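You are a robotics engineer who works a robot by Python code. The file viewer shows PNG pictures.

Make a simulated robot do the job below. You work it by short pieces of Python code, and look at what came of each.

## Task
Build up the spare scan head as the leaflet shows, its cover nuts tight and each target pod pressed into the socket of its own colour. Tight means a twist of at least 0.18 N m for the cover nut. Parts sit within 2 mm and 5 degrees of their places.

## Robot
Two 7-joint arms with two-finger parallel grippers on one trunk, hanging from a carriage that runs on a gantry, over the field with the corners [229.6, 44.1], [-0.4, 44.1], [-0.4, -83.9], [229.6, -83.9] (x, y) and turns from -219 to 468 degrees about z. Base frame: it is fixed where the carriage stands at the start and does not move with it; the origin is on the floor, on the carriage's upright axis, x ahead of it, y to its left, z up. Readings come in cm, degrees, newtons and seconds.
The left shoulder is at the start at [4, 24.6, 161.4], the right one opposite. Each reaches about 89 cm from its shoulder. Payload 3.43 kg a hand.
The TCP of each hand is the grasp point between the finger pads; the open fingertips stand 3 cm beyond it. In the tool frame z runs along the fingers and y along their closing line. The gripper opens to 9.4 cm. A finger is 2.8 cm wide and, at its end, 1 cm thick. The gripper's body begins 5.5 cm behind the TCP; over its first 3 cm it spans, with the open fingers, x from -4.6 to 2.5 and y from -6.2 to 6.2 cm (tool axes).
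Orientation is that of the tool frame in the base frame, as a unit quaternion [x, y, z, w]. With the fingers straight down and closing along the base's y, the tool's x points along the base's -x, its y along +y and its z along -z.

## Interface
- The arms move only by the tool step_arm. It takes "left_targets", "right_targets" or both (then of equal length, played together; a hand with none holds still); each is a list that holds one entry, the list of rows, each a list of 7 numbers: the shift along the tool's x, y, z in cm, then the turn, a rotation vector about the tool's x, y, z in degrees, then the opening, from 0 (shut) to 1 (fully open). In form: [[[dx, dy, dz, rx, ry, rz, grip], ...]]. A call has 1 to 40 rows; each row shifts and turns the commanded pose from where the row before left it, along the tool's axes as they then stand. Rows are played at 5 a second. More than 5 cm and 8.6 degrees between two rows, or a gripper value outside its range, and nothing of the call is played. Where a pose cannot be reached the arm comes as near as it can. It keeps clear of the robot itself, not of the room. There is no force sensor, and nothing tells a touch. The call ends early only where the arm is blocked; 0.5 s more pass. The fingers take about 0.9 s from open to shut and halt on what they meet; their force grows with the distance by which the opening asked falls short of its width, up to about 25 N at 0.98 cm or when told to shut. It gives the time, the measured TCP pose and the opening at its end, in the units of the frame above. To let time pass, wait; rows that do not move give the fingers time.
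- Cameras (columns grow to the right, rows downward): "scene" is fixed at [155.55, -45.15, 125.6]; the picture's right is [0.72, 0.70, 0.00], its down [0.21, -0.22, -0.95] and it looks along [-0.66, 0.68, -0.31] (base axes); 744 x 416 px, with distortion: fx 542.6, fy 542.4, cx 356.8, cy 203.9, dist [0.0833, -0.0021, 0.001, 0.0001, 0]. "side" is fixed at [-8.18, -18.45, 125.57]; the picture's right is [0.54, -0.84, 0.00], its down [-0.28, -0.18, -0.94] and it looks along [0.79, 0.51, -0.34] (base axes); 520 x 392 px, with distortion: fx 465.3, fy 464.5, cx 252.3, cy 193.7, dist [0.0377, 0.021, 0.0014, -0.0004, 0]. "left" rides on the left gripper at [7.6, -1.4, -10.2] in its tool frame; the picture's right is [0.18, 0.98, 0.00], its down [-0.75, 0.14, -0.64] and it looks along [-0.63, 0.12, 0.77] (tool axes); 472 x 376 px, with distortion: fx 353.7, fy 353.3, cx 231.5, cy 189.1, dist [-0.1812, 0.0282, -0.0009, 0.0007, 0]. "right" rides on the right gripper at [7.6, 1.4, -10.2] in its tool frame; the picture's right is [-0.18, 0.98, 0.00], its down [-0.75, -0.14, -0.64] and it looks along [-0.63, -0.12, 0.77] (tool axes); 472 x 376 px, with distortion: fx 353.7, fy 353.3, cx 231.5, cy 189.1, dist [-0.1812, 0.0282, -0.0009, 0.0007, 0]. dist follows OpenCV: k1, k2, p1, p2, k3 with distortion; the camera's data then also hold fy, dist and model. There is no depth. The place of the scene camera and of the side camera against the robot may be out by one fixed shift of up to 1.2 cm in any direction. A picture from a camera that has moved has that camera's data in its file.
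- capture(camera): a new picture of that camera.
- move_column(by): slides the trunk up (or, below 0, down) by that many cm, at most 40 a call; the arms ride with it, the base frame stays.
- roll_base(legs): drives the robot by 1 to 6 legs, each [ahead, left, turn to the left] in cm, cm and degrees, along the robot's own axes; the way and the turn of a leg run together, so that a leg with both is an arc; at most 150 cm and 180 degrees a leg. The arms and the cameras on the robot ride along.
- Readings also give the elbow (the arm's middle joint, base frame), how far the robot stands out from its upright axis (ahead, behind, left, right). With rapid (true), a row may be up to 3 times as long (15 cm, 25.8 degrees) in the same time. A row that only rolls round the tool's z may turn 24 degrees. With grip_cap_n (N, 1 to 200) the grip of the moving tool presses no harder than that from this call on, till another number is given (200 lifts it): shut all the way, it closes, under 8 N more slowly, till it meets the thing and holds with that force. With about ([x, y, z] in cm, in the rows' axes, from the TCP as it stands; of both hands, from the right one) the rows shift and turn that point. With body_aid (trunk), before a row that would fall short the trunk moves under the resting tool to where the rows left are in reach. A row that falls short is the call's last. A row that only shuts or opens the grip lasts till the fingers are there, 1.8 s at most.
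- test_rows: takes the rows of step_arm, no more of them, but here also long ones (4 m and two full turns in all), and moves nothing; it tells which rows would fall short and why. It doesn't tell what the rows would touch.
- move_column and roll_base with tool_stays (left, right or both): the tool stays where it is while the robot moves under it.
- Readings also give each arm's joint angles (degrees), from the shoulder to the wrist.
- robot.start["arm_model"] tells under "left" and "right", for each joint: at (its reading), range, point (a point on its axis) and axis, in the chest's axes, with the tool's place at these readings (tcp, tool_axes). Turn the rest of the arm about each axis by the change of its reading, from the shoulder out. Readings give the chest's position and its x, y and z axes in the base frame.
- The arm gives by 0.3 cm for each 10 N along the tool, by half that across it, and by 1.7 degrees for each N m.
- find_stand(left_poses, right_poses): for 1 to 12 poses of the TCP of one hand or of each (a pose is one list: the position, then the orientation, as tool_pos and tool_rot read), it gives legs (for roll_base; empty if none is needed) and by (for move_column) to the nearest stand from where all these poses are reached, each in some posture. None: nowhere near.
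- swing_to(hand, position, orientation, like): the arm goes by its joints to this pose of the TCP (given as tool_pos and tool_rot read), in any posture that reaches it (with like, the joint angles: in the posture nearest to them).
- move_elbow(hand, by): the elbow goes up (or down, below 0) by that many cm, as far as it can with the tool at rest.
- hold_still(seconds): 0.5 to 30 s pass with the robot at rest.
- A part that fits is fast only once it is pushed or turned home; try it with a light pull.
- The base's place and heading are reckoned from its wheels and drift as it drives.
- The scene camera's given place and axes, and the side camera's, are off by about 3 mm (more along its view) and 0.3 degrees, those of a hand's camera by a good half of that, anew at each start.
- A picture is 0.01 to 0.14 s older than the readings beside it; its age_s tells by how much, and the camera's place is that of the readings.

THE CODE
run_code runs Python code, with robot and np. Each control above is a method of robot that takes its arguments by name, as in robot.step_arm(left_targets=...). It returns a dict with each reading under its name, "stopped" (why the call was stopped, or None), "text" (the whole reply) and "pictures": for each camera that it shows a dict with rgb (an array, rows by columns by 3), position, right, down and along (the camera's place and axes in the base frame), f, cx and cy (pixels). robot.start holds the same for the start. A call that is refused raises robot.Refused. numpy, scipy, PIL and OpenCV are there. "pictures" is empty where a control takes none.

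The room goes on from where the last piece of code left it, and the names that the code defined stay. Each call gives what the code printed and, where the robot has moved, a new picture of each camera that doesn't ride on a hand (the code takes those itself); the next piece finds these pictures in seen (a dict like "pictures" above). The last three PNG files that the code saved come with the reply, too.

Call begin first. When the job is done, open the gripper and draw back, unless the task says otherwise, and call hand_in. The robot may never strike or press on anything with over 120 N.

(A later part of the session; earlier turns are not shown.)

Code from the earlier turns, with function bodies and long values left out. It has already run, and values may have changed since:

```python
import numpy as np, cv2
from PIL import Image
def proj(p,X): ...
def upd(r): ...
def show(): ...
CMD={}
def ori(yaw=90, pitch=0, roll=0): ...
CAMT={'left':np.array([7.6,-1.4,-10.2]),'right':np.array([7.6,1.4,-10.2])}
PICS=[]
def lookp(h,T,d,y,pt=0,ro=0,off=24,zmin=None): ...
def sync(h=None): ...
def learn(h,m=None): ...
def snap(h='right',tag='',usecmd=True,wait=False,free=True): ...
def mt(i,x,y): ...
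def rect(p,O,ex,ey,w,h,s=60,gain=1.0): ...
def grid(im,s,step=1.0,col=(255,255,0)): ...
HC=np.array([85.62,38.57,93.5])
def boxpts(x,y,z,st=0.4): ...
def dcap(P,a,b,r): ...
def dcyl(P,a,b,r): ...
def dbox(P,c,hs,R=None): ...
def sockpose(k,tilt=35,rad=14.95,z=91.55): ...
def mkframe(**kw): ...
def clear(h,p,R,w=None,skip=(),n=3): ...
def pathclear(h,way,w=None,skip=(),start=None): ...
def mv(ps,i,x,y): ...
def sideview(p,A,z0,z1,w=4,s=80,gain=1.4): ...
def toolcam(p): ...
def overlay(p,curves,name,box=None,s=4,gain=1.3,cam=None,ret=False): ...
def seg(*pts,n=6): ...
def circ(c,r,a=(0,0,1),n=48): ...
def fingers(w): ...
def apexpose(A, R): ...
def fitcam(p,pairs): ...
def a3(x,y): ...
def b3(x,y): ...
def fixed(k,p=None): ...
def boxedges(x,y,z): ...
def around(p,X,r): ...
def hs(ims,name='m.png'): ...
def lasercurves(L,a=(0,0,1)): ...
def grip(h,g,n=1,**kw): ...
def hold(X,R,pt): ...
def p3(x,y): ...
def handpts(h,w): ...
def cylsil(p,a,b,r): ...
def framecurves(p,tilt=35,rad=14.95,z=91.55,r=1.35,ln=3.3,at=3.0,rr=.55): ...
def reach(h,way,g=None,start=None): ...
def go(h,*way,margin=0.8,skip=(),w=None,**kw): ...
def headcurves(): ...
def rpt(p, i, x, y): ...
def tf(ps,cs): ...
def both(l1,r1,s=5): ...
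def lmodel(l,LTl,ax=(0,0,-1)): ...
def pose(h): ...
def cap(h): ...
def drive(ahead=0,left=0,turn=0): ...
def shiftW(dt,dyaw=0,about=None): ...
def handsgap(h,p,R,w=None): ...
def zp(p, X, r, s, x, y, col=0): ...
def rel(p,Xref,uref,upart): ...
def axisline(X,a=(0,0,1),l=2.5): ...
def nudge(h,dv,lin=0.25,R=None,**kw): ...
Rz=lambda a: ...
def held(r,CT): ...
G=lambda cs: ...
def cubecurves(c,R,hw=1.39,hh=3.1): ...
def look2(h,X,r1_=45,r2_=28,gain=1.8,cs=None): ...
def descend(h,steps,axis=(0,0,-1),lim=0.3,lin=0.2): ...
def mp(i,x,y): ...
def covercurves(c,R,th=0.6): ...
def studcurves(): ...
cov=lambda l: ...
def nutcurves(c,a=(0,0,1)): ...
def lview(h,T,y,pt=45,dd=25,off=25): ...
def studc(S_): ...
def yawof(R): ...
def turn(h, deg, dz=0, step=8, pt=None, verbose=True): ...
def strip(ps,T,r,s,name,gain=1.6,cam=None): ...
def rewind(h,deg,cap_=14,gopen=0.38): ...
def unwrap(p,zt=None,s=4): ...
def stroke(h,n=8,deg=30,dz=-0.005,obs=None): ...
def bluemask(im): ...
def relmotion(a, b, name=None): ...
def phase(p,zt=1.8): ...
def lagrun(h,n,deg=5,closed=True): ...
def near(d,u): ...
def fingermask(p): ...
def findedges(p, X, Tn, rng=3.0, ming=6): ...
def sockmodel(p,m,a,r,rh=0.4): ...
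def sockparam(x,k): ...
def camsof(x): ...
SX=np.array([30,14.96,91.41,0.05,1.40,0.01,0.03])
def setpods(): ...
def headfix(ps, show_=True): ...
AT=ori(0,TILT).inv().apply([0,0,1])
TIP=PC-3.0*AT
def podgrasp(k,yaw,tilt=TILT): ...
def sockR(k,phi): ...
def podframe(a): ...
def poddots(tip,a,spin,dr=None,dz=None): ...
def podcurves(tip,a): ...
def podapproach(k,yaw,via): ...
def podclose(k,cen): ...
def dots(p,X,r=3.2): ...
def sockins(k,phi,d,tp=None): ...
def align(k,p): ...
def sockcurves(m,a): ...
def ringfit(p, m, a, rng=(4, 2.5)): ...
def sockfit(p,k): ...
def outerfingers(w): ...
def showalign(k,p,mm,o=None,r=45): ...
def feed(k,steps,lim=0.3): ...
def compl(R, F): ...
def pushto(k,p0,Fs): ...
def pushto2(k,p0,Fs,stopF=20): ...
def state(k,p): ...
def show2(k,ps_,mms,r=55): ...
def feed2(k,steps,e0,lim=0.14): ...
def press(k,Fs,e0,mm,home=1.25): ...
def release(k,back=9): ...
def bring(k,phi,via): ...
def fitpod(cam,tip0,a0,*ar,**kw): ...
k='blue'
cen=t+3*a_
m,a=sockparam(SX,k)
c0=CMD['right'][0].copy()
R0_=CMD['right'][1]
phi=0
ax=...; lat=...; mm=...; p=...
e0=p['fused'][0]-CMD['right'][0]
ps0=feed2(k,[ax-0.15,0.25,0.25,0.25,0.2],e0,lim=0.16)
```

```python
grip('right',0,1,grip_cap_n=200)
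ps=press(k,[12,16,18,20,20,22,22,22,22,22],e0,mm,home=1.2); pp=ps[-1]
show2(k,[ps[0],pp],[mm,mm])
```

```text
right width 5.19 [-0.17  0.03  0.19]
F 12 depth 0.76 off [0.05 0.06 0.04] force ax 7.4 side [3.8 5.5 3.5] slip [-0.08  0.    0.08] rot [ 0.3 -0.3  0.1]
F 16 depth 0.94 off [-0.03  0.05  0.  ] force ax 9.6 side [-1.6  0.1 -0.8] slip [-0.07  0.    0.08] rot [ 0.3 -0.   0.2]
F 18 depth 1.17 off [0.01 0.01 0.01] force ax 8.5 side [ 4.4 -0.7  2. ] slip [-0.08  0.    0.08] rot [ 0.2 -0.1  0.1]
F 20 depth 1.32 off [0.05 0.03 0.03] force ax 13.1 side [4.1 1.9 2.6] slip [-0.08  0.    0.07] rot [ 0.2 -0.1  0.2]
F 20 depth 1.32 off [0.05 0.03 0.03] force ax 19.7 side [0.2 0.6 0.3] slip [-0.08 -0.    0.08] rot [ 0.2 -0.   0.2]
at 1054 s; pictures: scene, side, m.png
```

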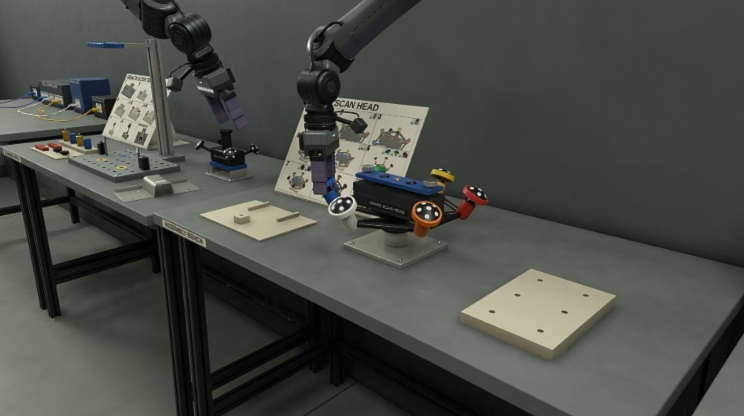

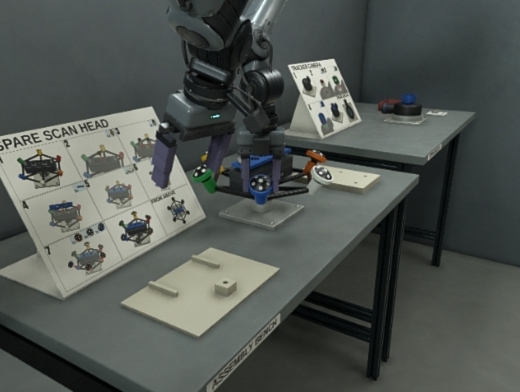

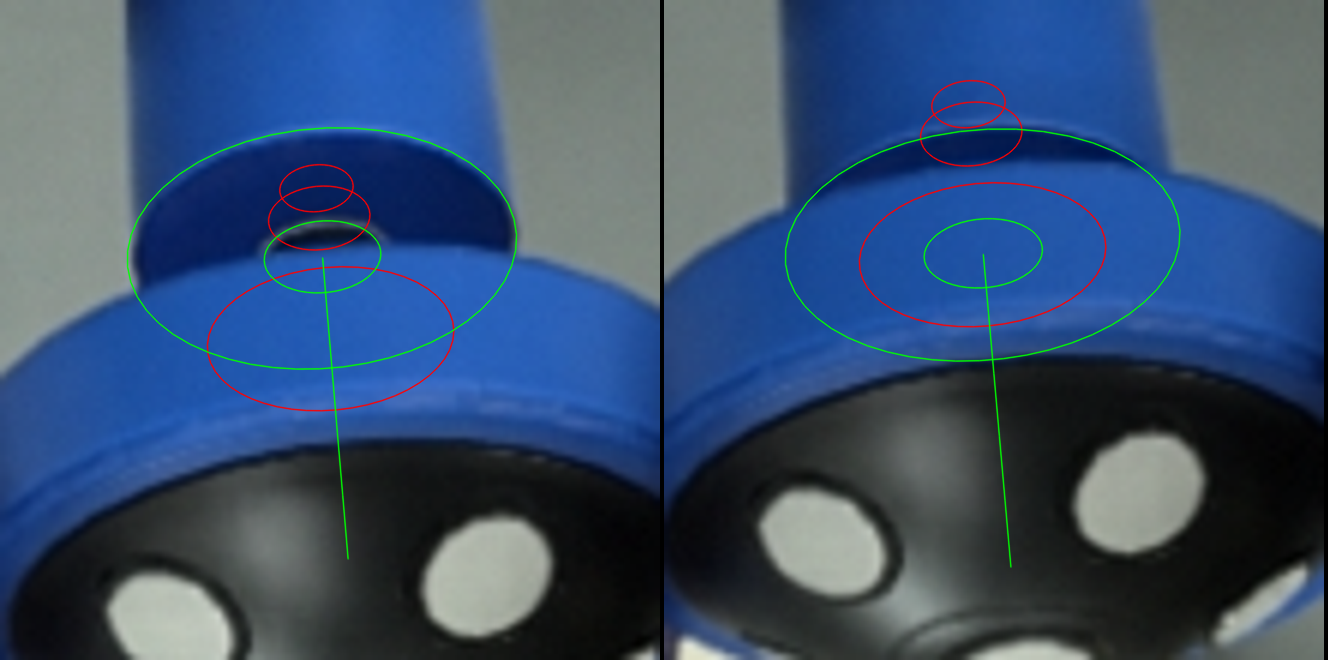

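```python
ps=press(k,[24,4,-4,-5,3],e0,mm,home=9)
p=release(k); overlay(p,[],'a.png',around(p,m+2*a,66),4,gain=1.2)
go('right',((80,27,108),ori(170,10)),((100,24,108),ori(120,25)),ang=7)
cands={}
for kk in ('yellow','red','orange','white','blue'):
    m_,a_=sockparam(SX,kk); L=[]
    for h in ('right','left'):
      for yaw in range(20,215,10):
        for pt in (35,42,49,56,63):
          for dd in (24,29):
            q,R=lview(h,m_,yaw,pt,dd,25); c=q+R.apply(CAMT[h]); v=c-m_
            ang=np.degrees(np.arcsin(v@a_/np.linalg.norm(v)))
            if not(-7<ang<4): continue
            cl=clear(h,q,R,9.4 if h=='left' else 7.3,())[0]
            if cl[0]>2.5: L.append((h,yaw,pt,dd,round(float(ang),1),cl[0],q.round(0).tolist()))
    cands[kk]=L; print(kk,len(L)); 
    for x in L: 
        if x[0]=='right' or kk in('blue','white'): print('  ',x)
```

```text
F 24 depth 1.36 off [-0.    0.01  0.  ] force ax 22.8 side [-2.1 -0.5 -1.2] slip [-0.08 -0.    0.08] rot [0.1 0.1 0.3]
F 4 depth 1.37 off [-0.  0.  0.] force ax 4.0 side [ 0.  -0.4 -0.1] slip [-0.09 -0.    0.08] rot [0.1 0.1 0.2]
F -4 depth 1.36 off [-0.    0.01  0.  ] force ax -4.0 side [0.  0.3 0.1] slip [-0.09 -0.    0.08] rot [0.1 0.1 0.2]
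F -5 depth 1.37 off [-0.    0.01  0.  ] force ax -5.0 side [ 0.1 -0.2 -0. ] slip [-0.09 -0.    0.09] rot [0.2 0.1 0.2]
F 3 depth 1.37 off [0.   0.01 0.  ] force ax 2.9 side [0.1 0.3 0.1] slip [-0.09 -0.    0.08] rot [0.1 0.1 0.2]
right width 5.81 [-0.02  0.13  0.01]
right width 7.29 [-0.02  0.13  0.01]
right at [ 71.63  30.68 103.62] err [-0.01  0.21 -0.02] rot [0.1  0.1  0.11] w 7.29
pod tip [73.15 31.39 90.28] axis [-0.44 -0.25  0.86] tilt [-0.41 -0.12] n 5 maxres 0.05
depth 1.254578769849763 lat [-0.07 -0.03 -0.04]
right at [100.06  23.79 108.02] err [ 0.06 -0.21  0.02] rot [0.23 0.21 0.02] w 7.29
yellow 26
   ('right', 70, 35, 24, 2.6, 3.55, [82.0, 46.0, 100.0])
   ('right', 70, 35, 29, 2.6, 3.44, [80.0, 42.0, 102.0])
   ('right', 80, 35, 24, 1.1, 3.79, [84.0, 45.0, 100.0])
   ('right', 80, 35, 29, 1.1, 3.3, [83.0, 41.0, 102.0])
   ('right', 90, 35, 24, 0.4, 4.28, [85.0, 45.0, 100.0])
   ('right', 90, 35, 29, 0.4, 3.31, [85.0, 41.0, 102.0])
   ('right', 90, 42, 24, -6.6, 2.95, [85.0, 44.0, 98.0])
   ('right', 100, 35, 24, 0.4, 3.69, [87.0, 45.0, 100.0])
   ('right', 100, 35, 29, 0.4, 3.3, [87.0, 41.0, 102.0])
   ('right', 110, 35, 24, 1.1, 3.33, [88.0, 45.0, 100.0])
   ('right', 110, 35, 29, 1.1, 3.3, [89.0, 41.0, 102.0])
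   ('right', 120, 35, 24, 2.6, 3.17, [89.0, 46.0, 100.0])
   ('right', 120, 35, 29, 2.6, 3.39, [91.0, 42.0, 102.0])
red 11
   ('right', 20, 35, 29, 1.1, 3.17, [86.0, 42.0, 102.0])
   ('right', 30, 35, 29, 0.4, 3.17, [87.0, 40.0, 102.0])
   ('right', 40, 35, 29, 0.4, 3.17, [88.0, 38.0, 102.0])
   ('right', 50, 35, 29, 1.1, 3.16, [90.0, 37.0, 102.0])
   ('right', 60, 35, 29, 2.6, 3.17, [91.0, 35.0, 102.0])
orange 4
   ('right', 20, 42, 24, 1.1, 2.9, [90.0, 28.0, 98.0])
   ('right', 30, 49, 24, -1.7, 2.55, [89.0, 26.0, 97.0])
white 1
   ('right', 210, 49, 24, 2.2, 2.72, [95.0, 28.0, 97.0])
blue 11
   ('right', 150, 49, 24, 2.2, 3.03, [81.0, 26.0, 97.0])
   ('right', 190, 35, 29, 2.6, 3.42, [86.0, 33.0, 102.0])
   ('right', 200, 35, 29, 1.1, 3.17, [85.0, 35.0, 102.0])
   ('right', 210, 35, 29, 0.4, 3.17, [84.0, 37.0, 102.0])
   ('left', 140, 49, 24, 2.5, 3.07, [81.0, 25.0, 97.0])
   ('left', 150, 49, 24, -1.7, 3.1, [82.0, 26.0, 97.0])
   ('left', 180, 35, 29, 2.6, 3.18, [86.0, 32.0, 102.0])
   ('left', 190, 35, 29, 1.1, 3.26, [85.0, 34.0, 102.0])
   ('left', 200, 35, 29, 0.4, 3.31, [84.0, 36.0, 102.0])
   ('left', 210, 35, 29, 0.4, 3.71, [83.0, 38.0, 102.0])
   ('left', 210, 42, 29, -6.6, 2.54, [84.0, 39.0, 100.0])
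at 1065 s; pictures: scene, side, a.png
```

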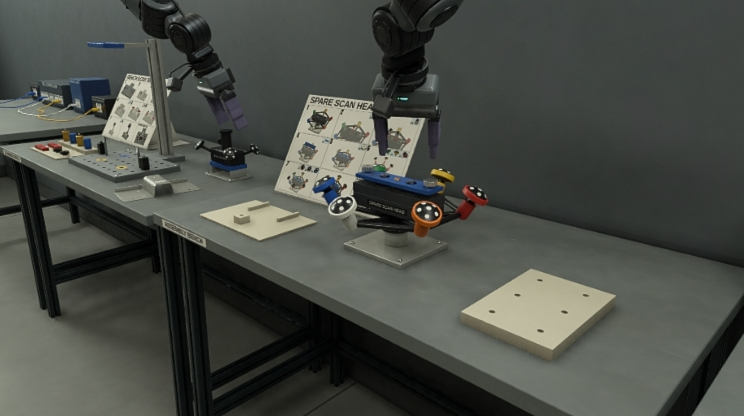

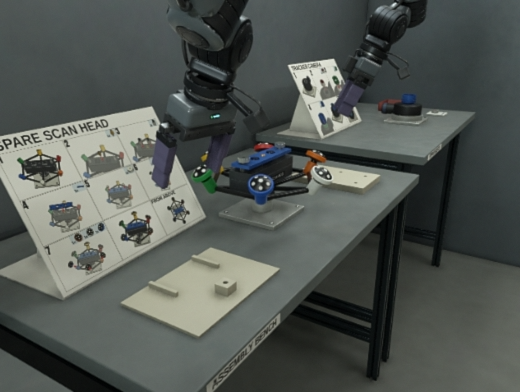

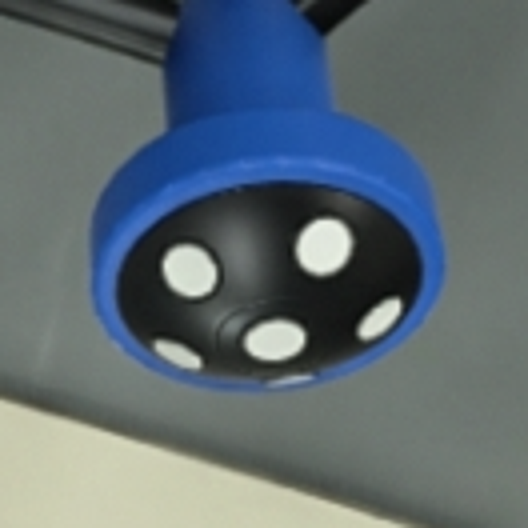

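```python
V={}
def neckview(h,kk,yaw,pt=35,dd=29,via=()):
    m_,a_=sockparam(SX,kk); q,R=lview(h,m_,yaw,pt,dd,25); q=q+np.array([0,0,0.8])
    go(h,*via,(q,R),ang=7,margin=2.0); p=snap(h,wait=True); v=p['position']-m_
    print(kk,'view angle %.1f'%np.degrees(np.arcsin(v@a_/np.linalg.norm(v)))); V[kk]=p
for kk,yaw in [('red',62),('yellow',90),('green',150),('blue',205)]:
    try: neckview('right',kk,yaw)
    except Exception as e: print(kk,e)
hs([overlay(V[kk],[],None,around(V[kk],sockparam(SX,kk)[0]+0.8*sockparam(SX,kk)[1],42),4.2,gain=1.4,ret=True) for kk in V])
```

```text
right at [ 91.71  35.09 102.85] err [-0.07 -0.04  0.02] rot [ 0.11 -0.07 -0.14] w 7.29
red view angle 4.2
right at [ 84.69  40.62 102.93] err [-0.07 -0.07  0.1 ] rot [-0.44 -0.06 -0.34] w 7.29
yellow view angle 2.0
right at [ 83.52  38.96 102.96] err [0.14 0.06 0.13] rot [ 0.31  0.25 -0.08] w 7.29
green view angle 1.8
right at [ 84.61  35.9  102.74] err [-0.09  0.13 -0.09] rot [-0.07  0.29 -0.02] w 7.29
blue view angle 2.0
at 1076 s; pictures: scene, side, m.png
```

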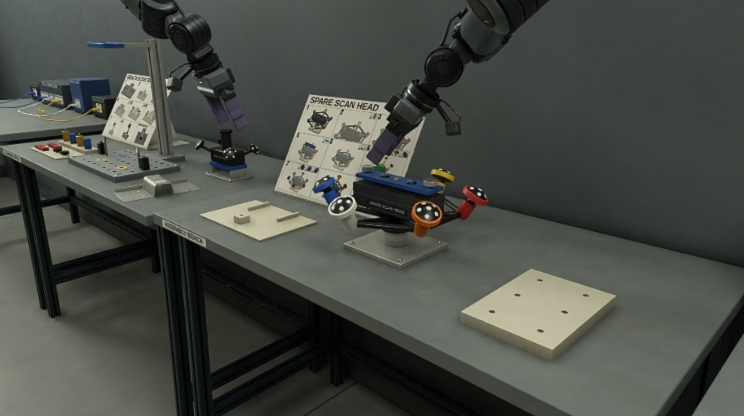

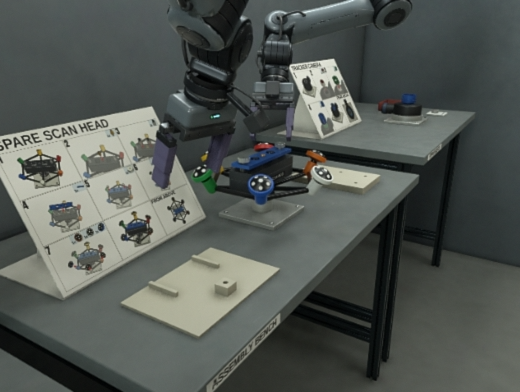

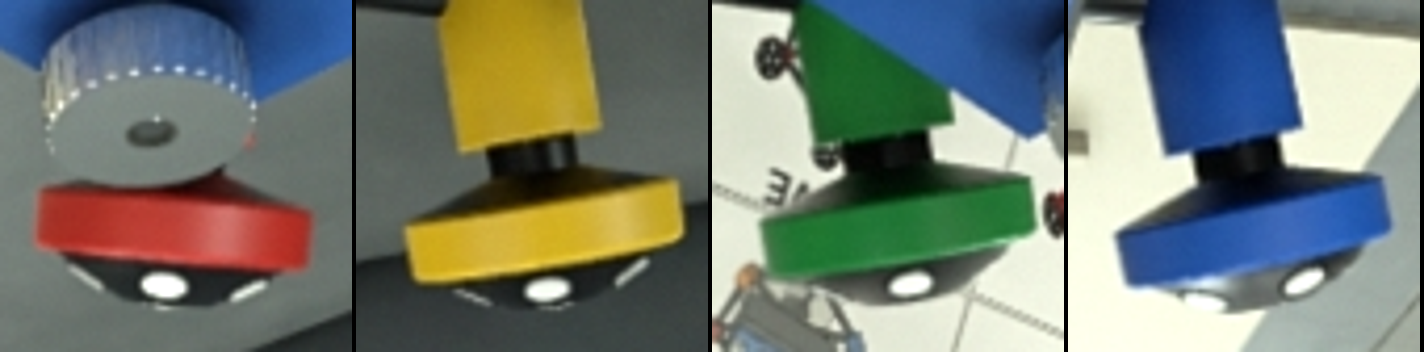

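```python
try: neckview('right','white',240)
except Exception as e: print(e)
def findviews(kk,start):
    m_,a_=sockparam(SX,kk); L=[]
    for p in PICS[start:]:
        v=p['position']-m_; ang=np.degrees(np.arcsin(v@a_/np.linalg.norm(v))); 
        if (m_-p['position'])@p['along']<5: continue
        u=proj(p,m_)[0]
        if 15<u[0]<457 and 15<u[1]<260 and abs(ang)<22: L.append((p['id'],p['h'],round(float(ang),1),round(float(np.linalg.norm(v))),u.round().tolist()))
    return L
for kk in ('red','orange','white'): print(kk,findviews(kk,len(PICS)-115)[-14:])
print(len(PICS))
if 'white' in V: overlay(V['white'],[],'m.png',around(V['white'],sockparam(SX,'white')[0]+0.8*sockparam(SX,'white')[1],42),5,gain=1.3)
```

```text
right at [ 92.75  34.51 102.91] err [-0.06  0.16  0.08] rot [-0.11  0.34  0.18] w 7.29
white view angle 6.1
red [(458, 'right', -3.2, 30, [237.0, 167.0]), (459, 'right', -3.6, 30, [236.0, 169.0]), (460, 'right', -3.8, 30, [236.0, 171.0]), (461, 'right', -4.2, 30, [237.0, 173.0]), (462, 'right', -4.1, 30, [237.0, 173.0]), (463, 'right', -4.1, 30, [237.0, 173.0]), (464, 'right', -4.2, 30, [236.0, 173.0]), (465, 'right', -4.2, 30, [237.0, 174.0]), (466, 'right', -4.2, 30, [236.0, 174.0]), (467, 'right', -4.0, 30, [237.0, 173.0]), (468, 'right', -4.0, 30, [237.0, 173.0]), (469, 'right', 4.3, 37, [236.0, 121.0]), (521, 'right', 4.2, 29, [229.0, 87.0]), (522, 'right', 4.9, 28, [32.0, 72.0])]
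orange []
white [(525, 'right', 6.1, 29, [230.0, 86.0])]
526
at 1078 s; pictures: scene, side, m.png
```

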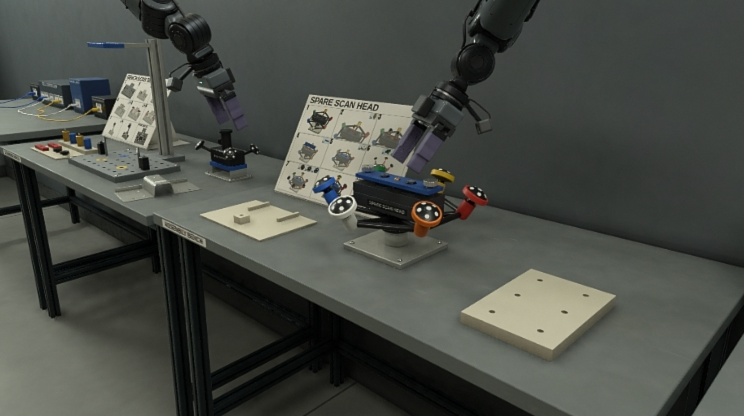

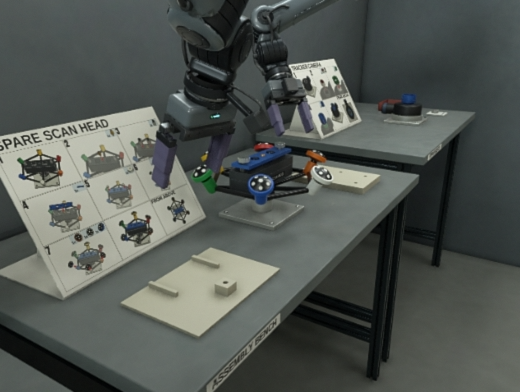

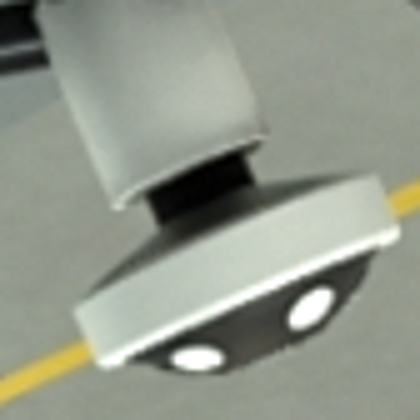

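```python
for yaw,pt in [(272,40),(262,42),(255,42)]:
    try: neckview('right','orange',yaw,pt,29,via=[((96,38,104),ori(250,35))]); break
    except Exception as e: print(yaw,e)
V['red']=PICS[469]
hs([overlay(V[kk],[],None,around(V[kk],sockparam(SX,kk)[0]+0.8*sockparam(SX,kk)[1],42),6,gain=1.4,ret=True) for kk in ('red','orange') if kk in V])
```

```text
right at [ 99.09  44.86 101.48] err [ 0.12 -0.03 -0.19] rot [ 0.14 -0.27  0.1 ] w 7.29
orange view angle 10.9
at 1081 s; pictures: scene, side, m.png
```

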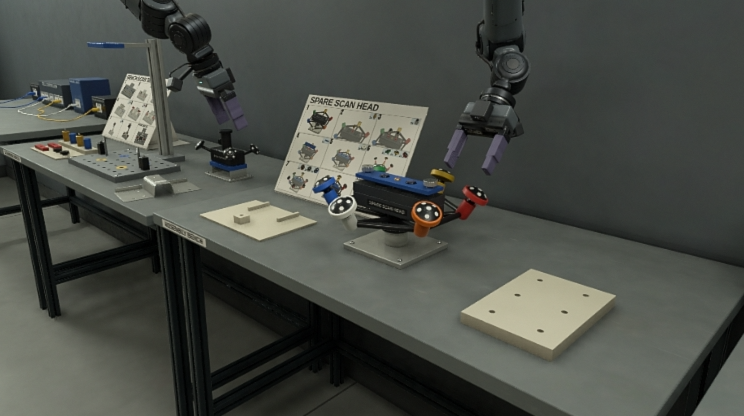

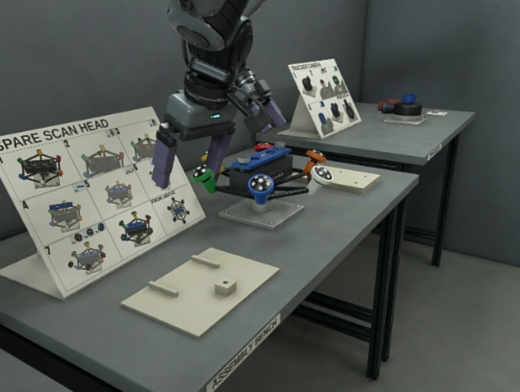

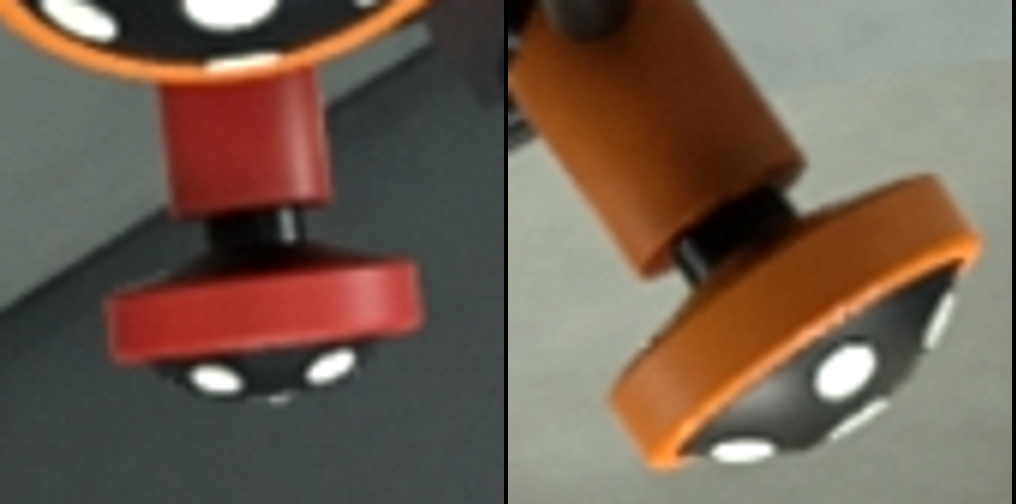

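```python
go('right',((102,40,106),ori(230,25)),((102,32,108),ori(160,15)),((96,28,110),ori(100,5)),ang=7,margin=2)
ok=False
for dd,pt,off in [(46,5,30),(42,5,30),(40,10,30),(36,10,30)]:
    q,R=lookp('right',HC,dd,90,pt,0,off)
    try:
        go('right',(q,R),ang=6,margin=2); ok=True; break
    except Exception as e: print(dd,q,e)
p=snap(wait=True); Image.fromarray(cv2.resize(p['rgb'][::-1,::-1].copy(),None,fx=2.2,fy=2.2,interpolation=cv2.INTER_CUBIC)).save('top.png')
o=snap('left',free=False); Image.fromarray(cv2.resize(o['rgb'][::-1,::-1].copy(),None,fx=2,fy=2,interpolation=cv2.INTER_CUBIC)).save('l.png')
import os; print([f for f in os.listdir('.') if f.endswith('.png')]); show()
```

```text
right at [ 95.92  28.   110.07] err [-0.08  0.    0.07] rot [ 0.12 -0.01 -0.24] w 7.29
46 [ 82.79  21.04 121.72] right hand would fall short: row 1 (row 1: joint 4, 5, 7 at its end (1 is at the shoulder); short by 14.5 cm and 8.0 degrees; the last pose is in reach with the trunk moved by -40.0 cm; with body_aid the robot looks for a place from which the rows are in reach)
42 [ 83.16  23.3  118.44] right hand would fall short: row 1 (row 1: joint 4, 5, 7 at its end (1 is at the shoulder); short by 11.8 cm and 7.0 degrees; the last pose is in reach with the trunk moved by 5.0 cm; with body_aid the robot looks for a place from which the rows are in reach)
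40 [ 83.34  22.45 115.48] right hand would fall short: row 1 (row 1: joint 5, 7 at its end (1 is at the shoulder); short by 10.6 cm and 8.0 degrees; the last pose is in reach with the trunk moved by 5.0 cm; with body_aid the robot looks for a place from which the rows are in reach)
36 [ 83.71  24.99 112.41] right hand would fall short: row 1 (row 1: joint 5, 7 at its end (1 is at the shoulder); short by 8.3 cm and 7.0 degrees; another posture of the arm reaches the last pose; with body_aid the robot looks for a place from which the rows are in reach)
['r1.png', 'r.png', 'm2.png', 'a.png', 'top.png', 'l.png', 'r2.png', 'r0.png', 'm.png']
left [ 43.86  25.98 105.74] z [ 0.07  0.37 -0.93] y [-0.98  0.18 -0.  ] w 9.4 q [-14.0, 77.4, -61.0, 134.7, 10.7, -50.7, 65.7] elb [14.77, 9.05, 144.54]
right [ 95.95  28.   110.1 ] z [-0.01  0.09 -1.  ] y [-0.98 -0.17 -0.  ] w 7.29 q [57.2, 61.2, -102.3, 137.5, -68.2, -45.1, 149.1] elb [125.12, 25.56, 143.78]
base [71.97, 6.22, 90.2] chest [72.06, 6.02, 154.53] t 1087.1
at 1087 s; pictures: scene, side, top.png, l.png
```

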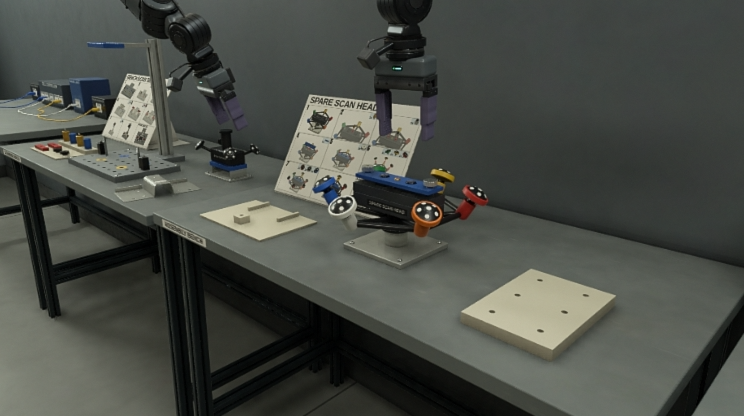

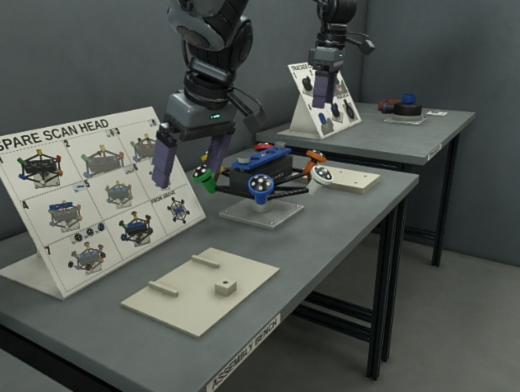

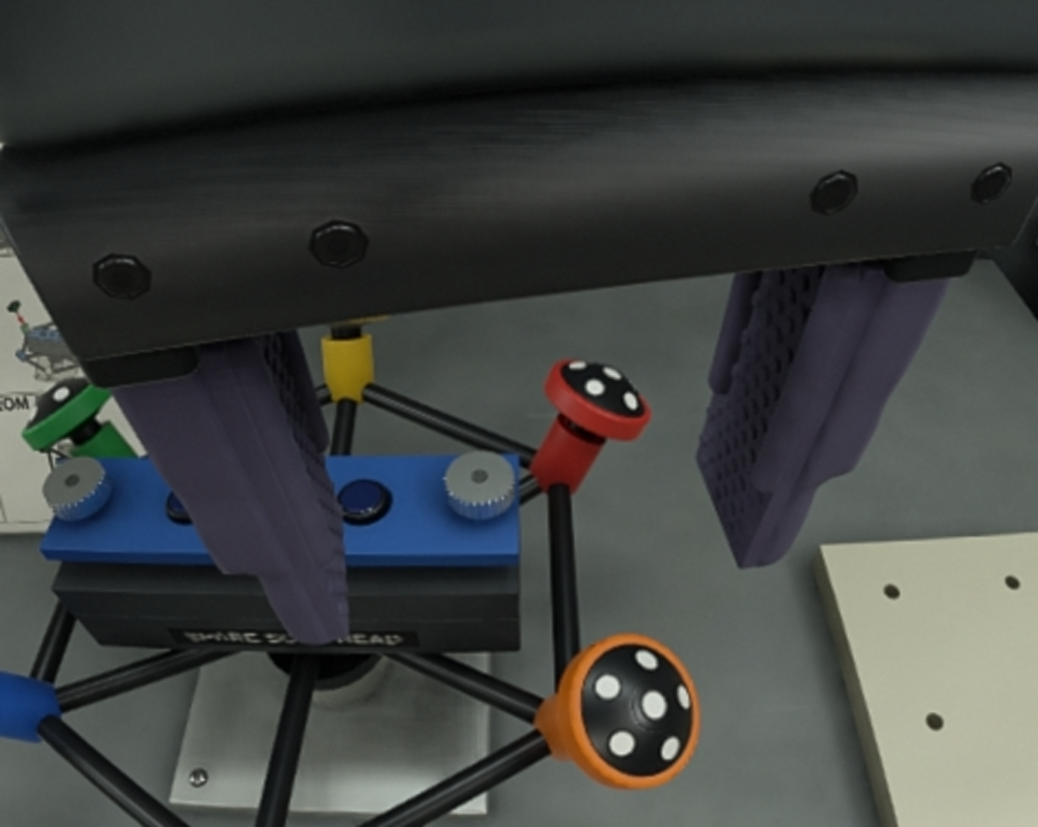

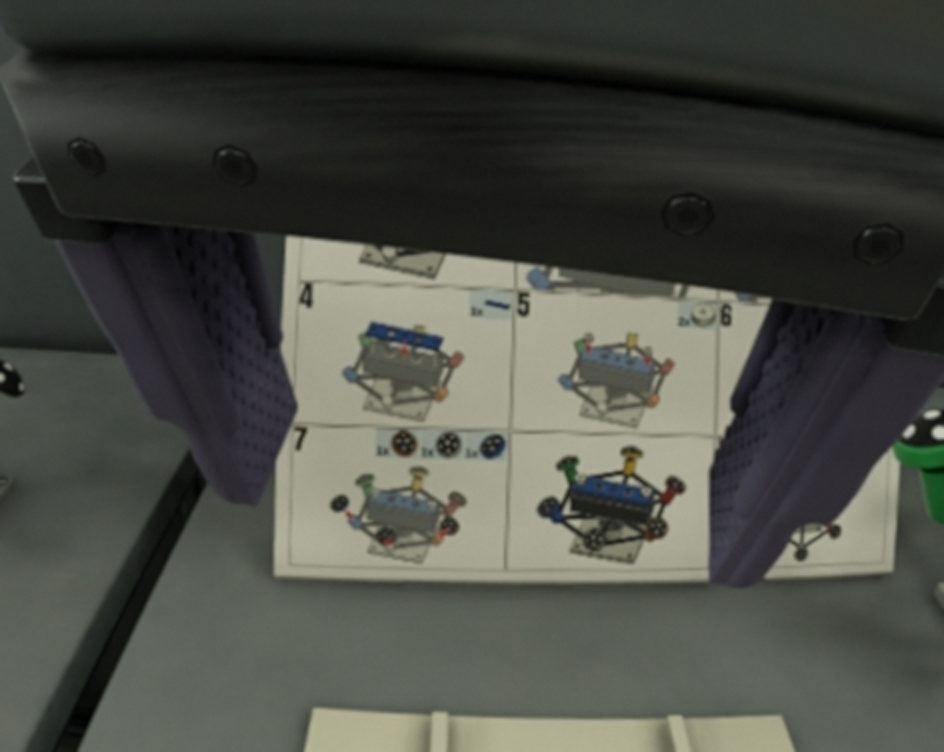

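```python
grip('right',1.0,1); grip('left',1.0,1)
r=upd(robot.move_column(by=14)); print(r['stopped']); sync()
try: go('right',((94,20,120),ori(112,8)),ang=6,margin=2)
except Exception as e: print(e)
upd(robot.hold_still(seconds=3))
p=snap(free=False); Image.fromarray(cv2.resize(p['rgb'][::-1,::-1].copy(),None,fx=2.4,fy=2.4,interpolation=cv2.INTER_CUBIC)).save('top.png')
sc=robot.capture(camera='scene')['pictures']['scene']['rgb']
Image.fromarray(cv2.resize(sc[140:290,290:510].copy(),None,fx=5,fy=5,interpolation=cv2.INTER_CUBIC)).save('m.png'); show()
```

```text
right width 9.39 [-0.04  0.01  0.08]
left width 9.4 [-0.11 -0.03 -0.22]
None
right hand would fall short: row 1 (row 1: joint 4 at its end (1 is at the shoulder); short by 3.8 cm and 6.0 degrees; the last pose is in reach with the trunk moved by -50.0 cm; with body_aid the robot looks for a place from which the rows are in reach)
left [ 43.87  26.01 114.06] z [ 0.07  0.37 -0.93] y [-0.98  0.18 -0.  ] w 9.4 q [-13.4, 77.6, -61.6, 134.9, 10.6, -50.8, 66.0] elb [14.81, 9.37, 152.65]
right [ 95.86  27.94 118.23] z [-0.01  0.09 -1.  ] y [-0.98 -0.17 -0.  ] w 9.39 q [59.1, 60.8, -104.1, 137.8, -67.9, -44.7, 149.8] elb [125.09, 26.04, 152.18]
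base [71.97, 6.22, 90.2] chest [71.91, 6.07, 162.68] t 1092.7
at 1093 s; pictures: scene, side, top.png, m.png
```

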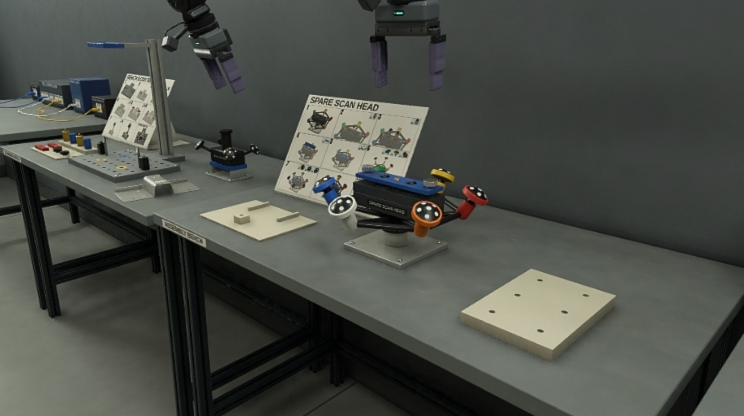

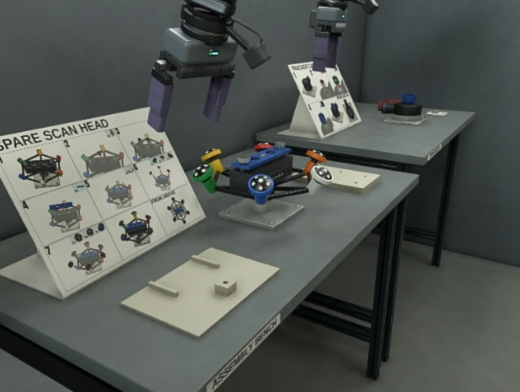

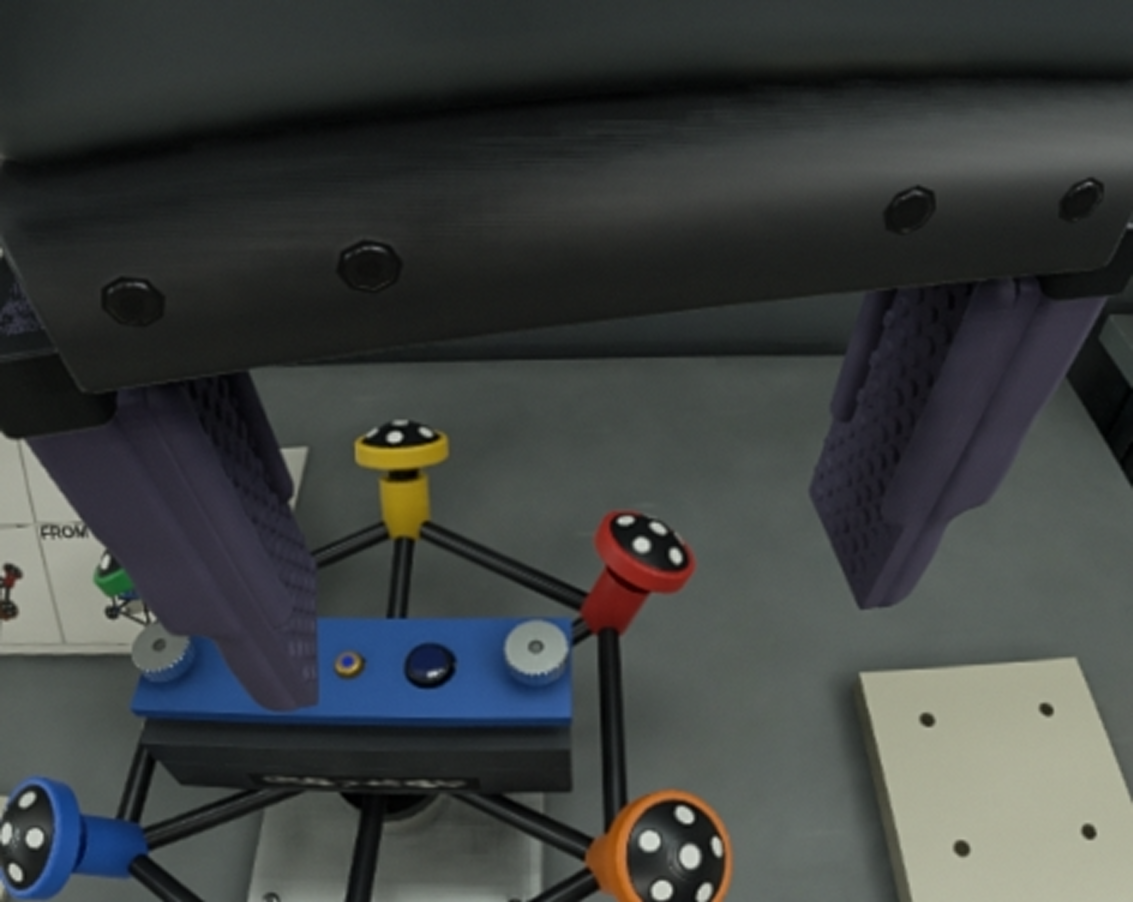

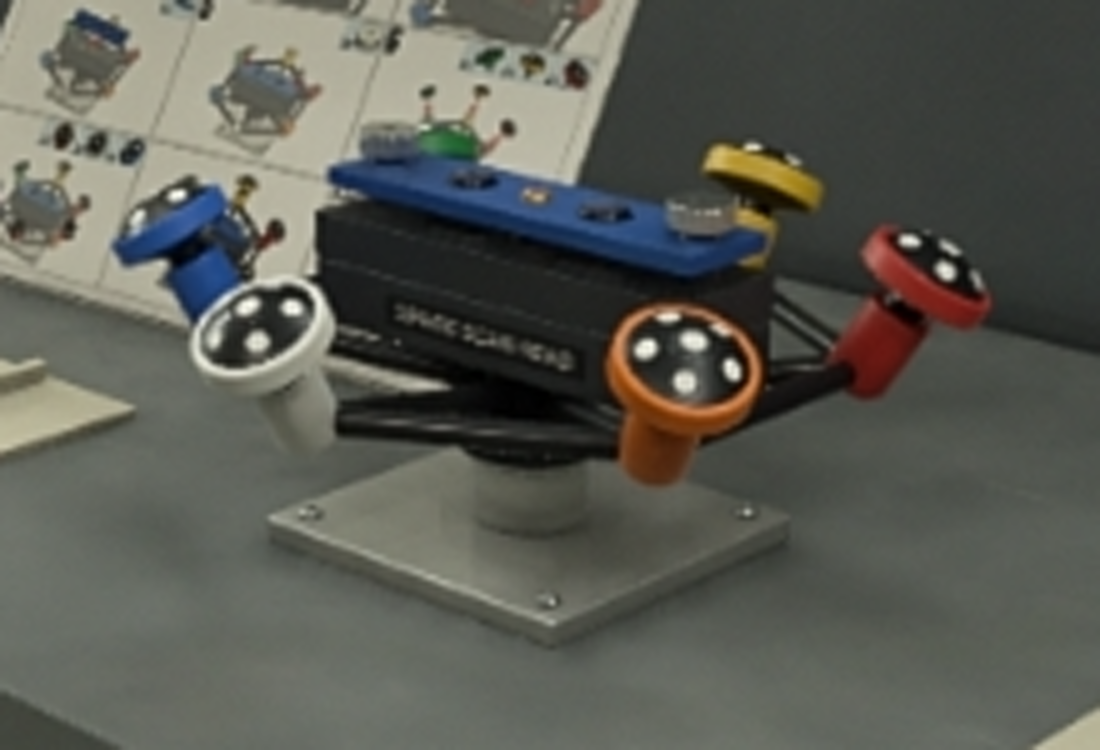

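Request:
hand_in()

```text
Handed in.
```

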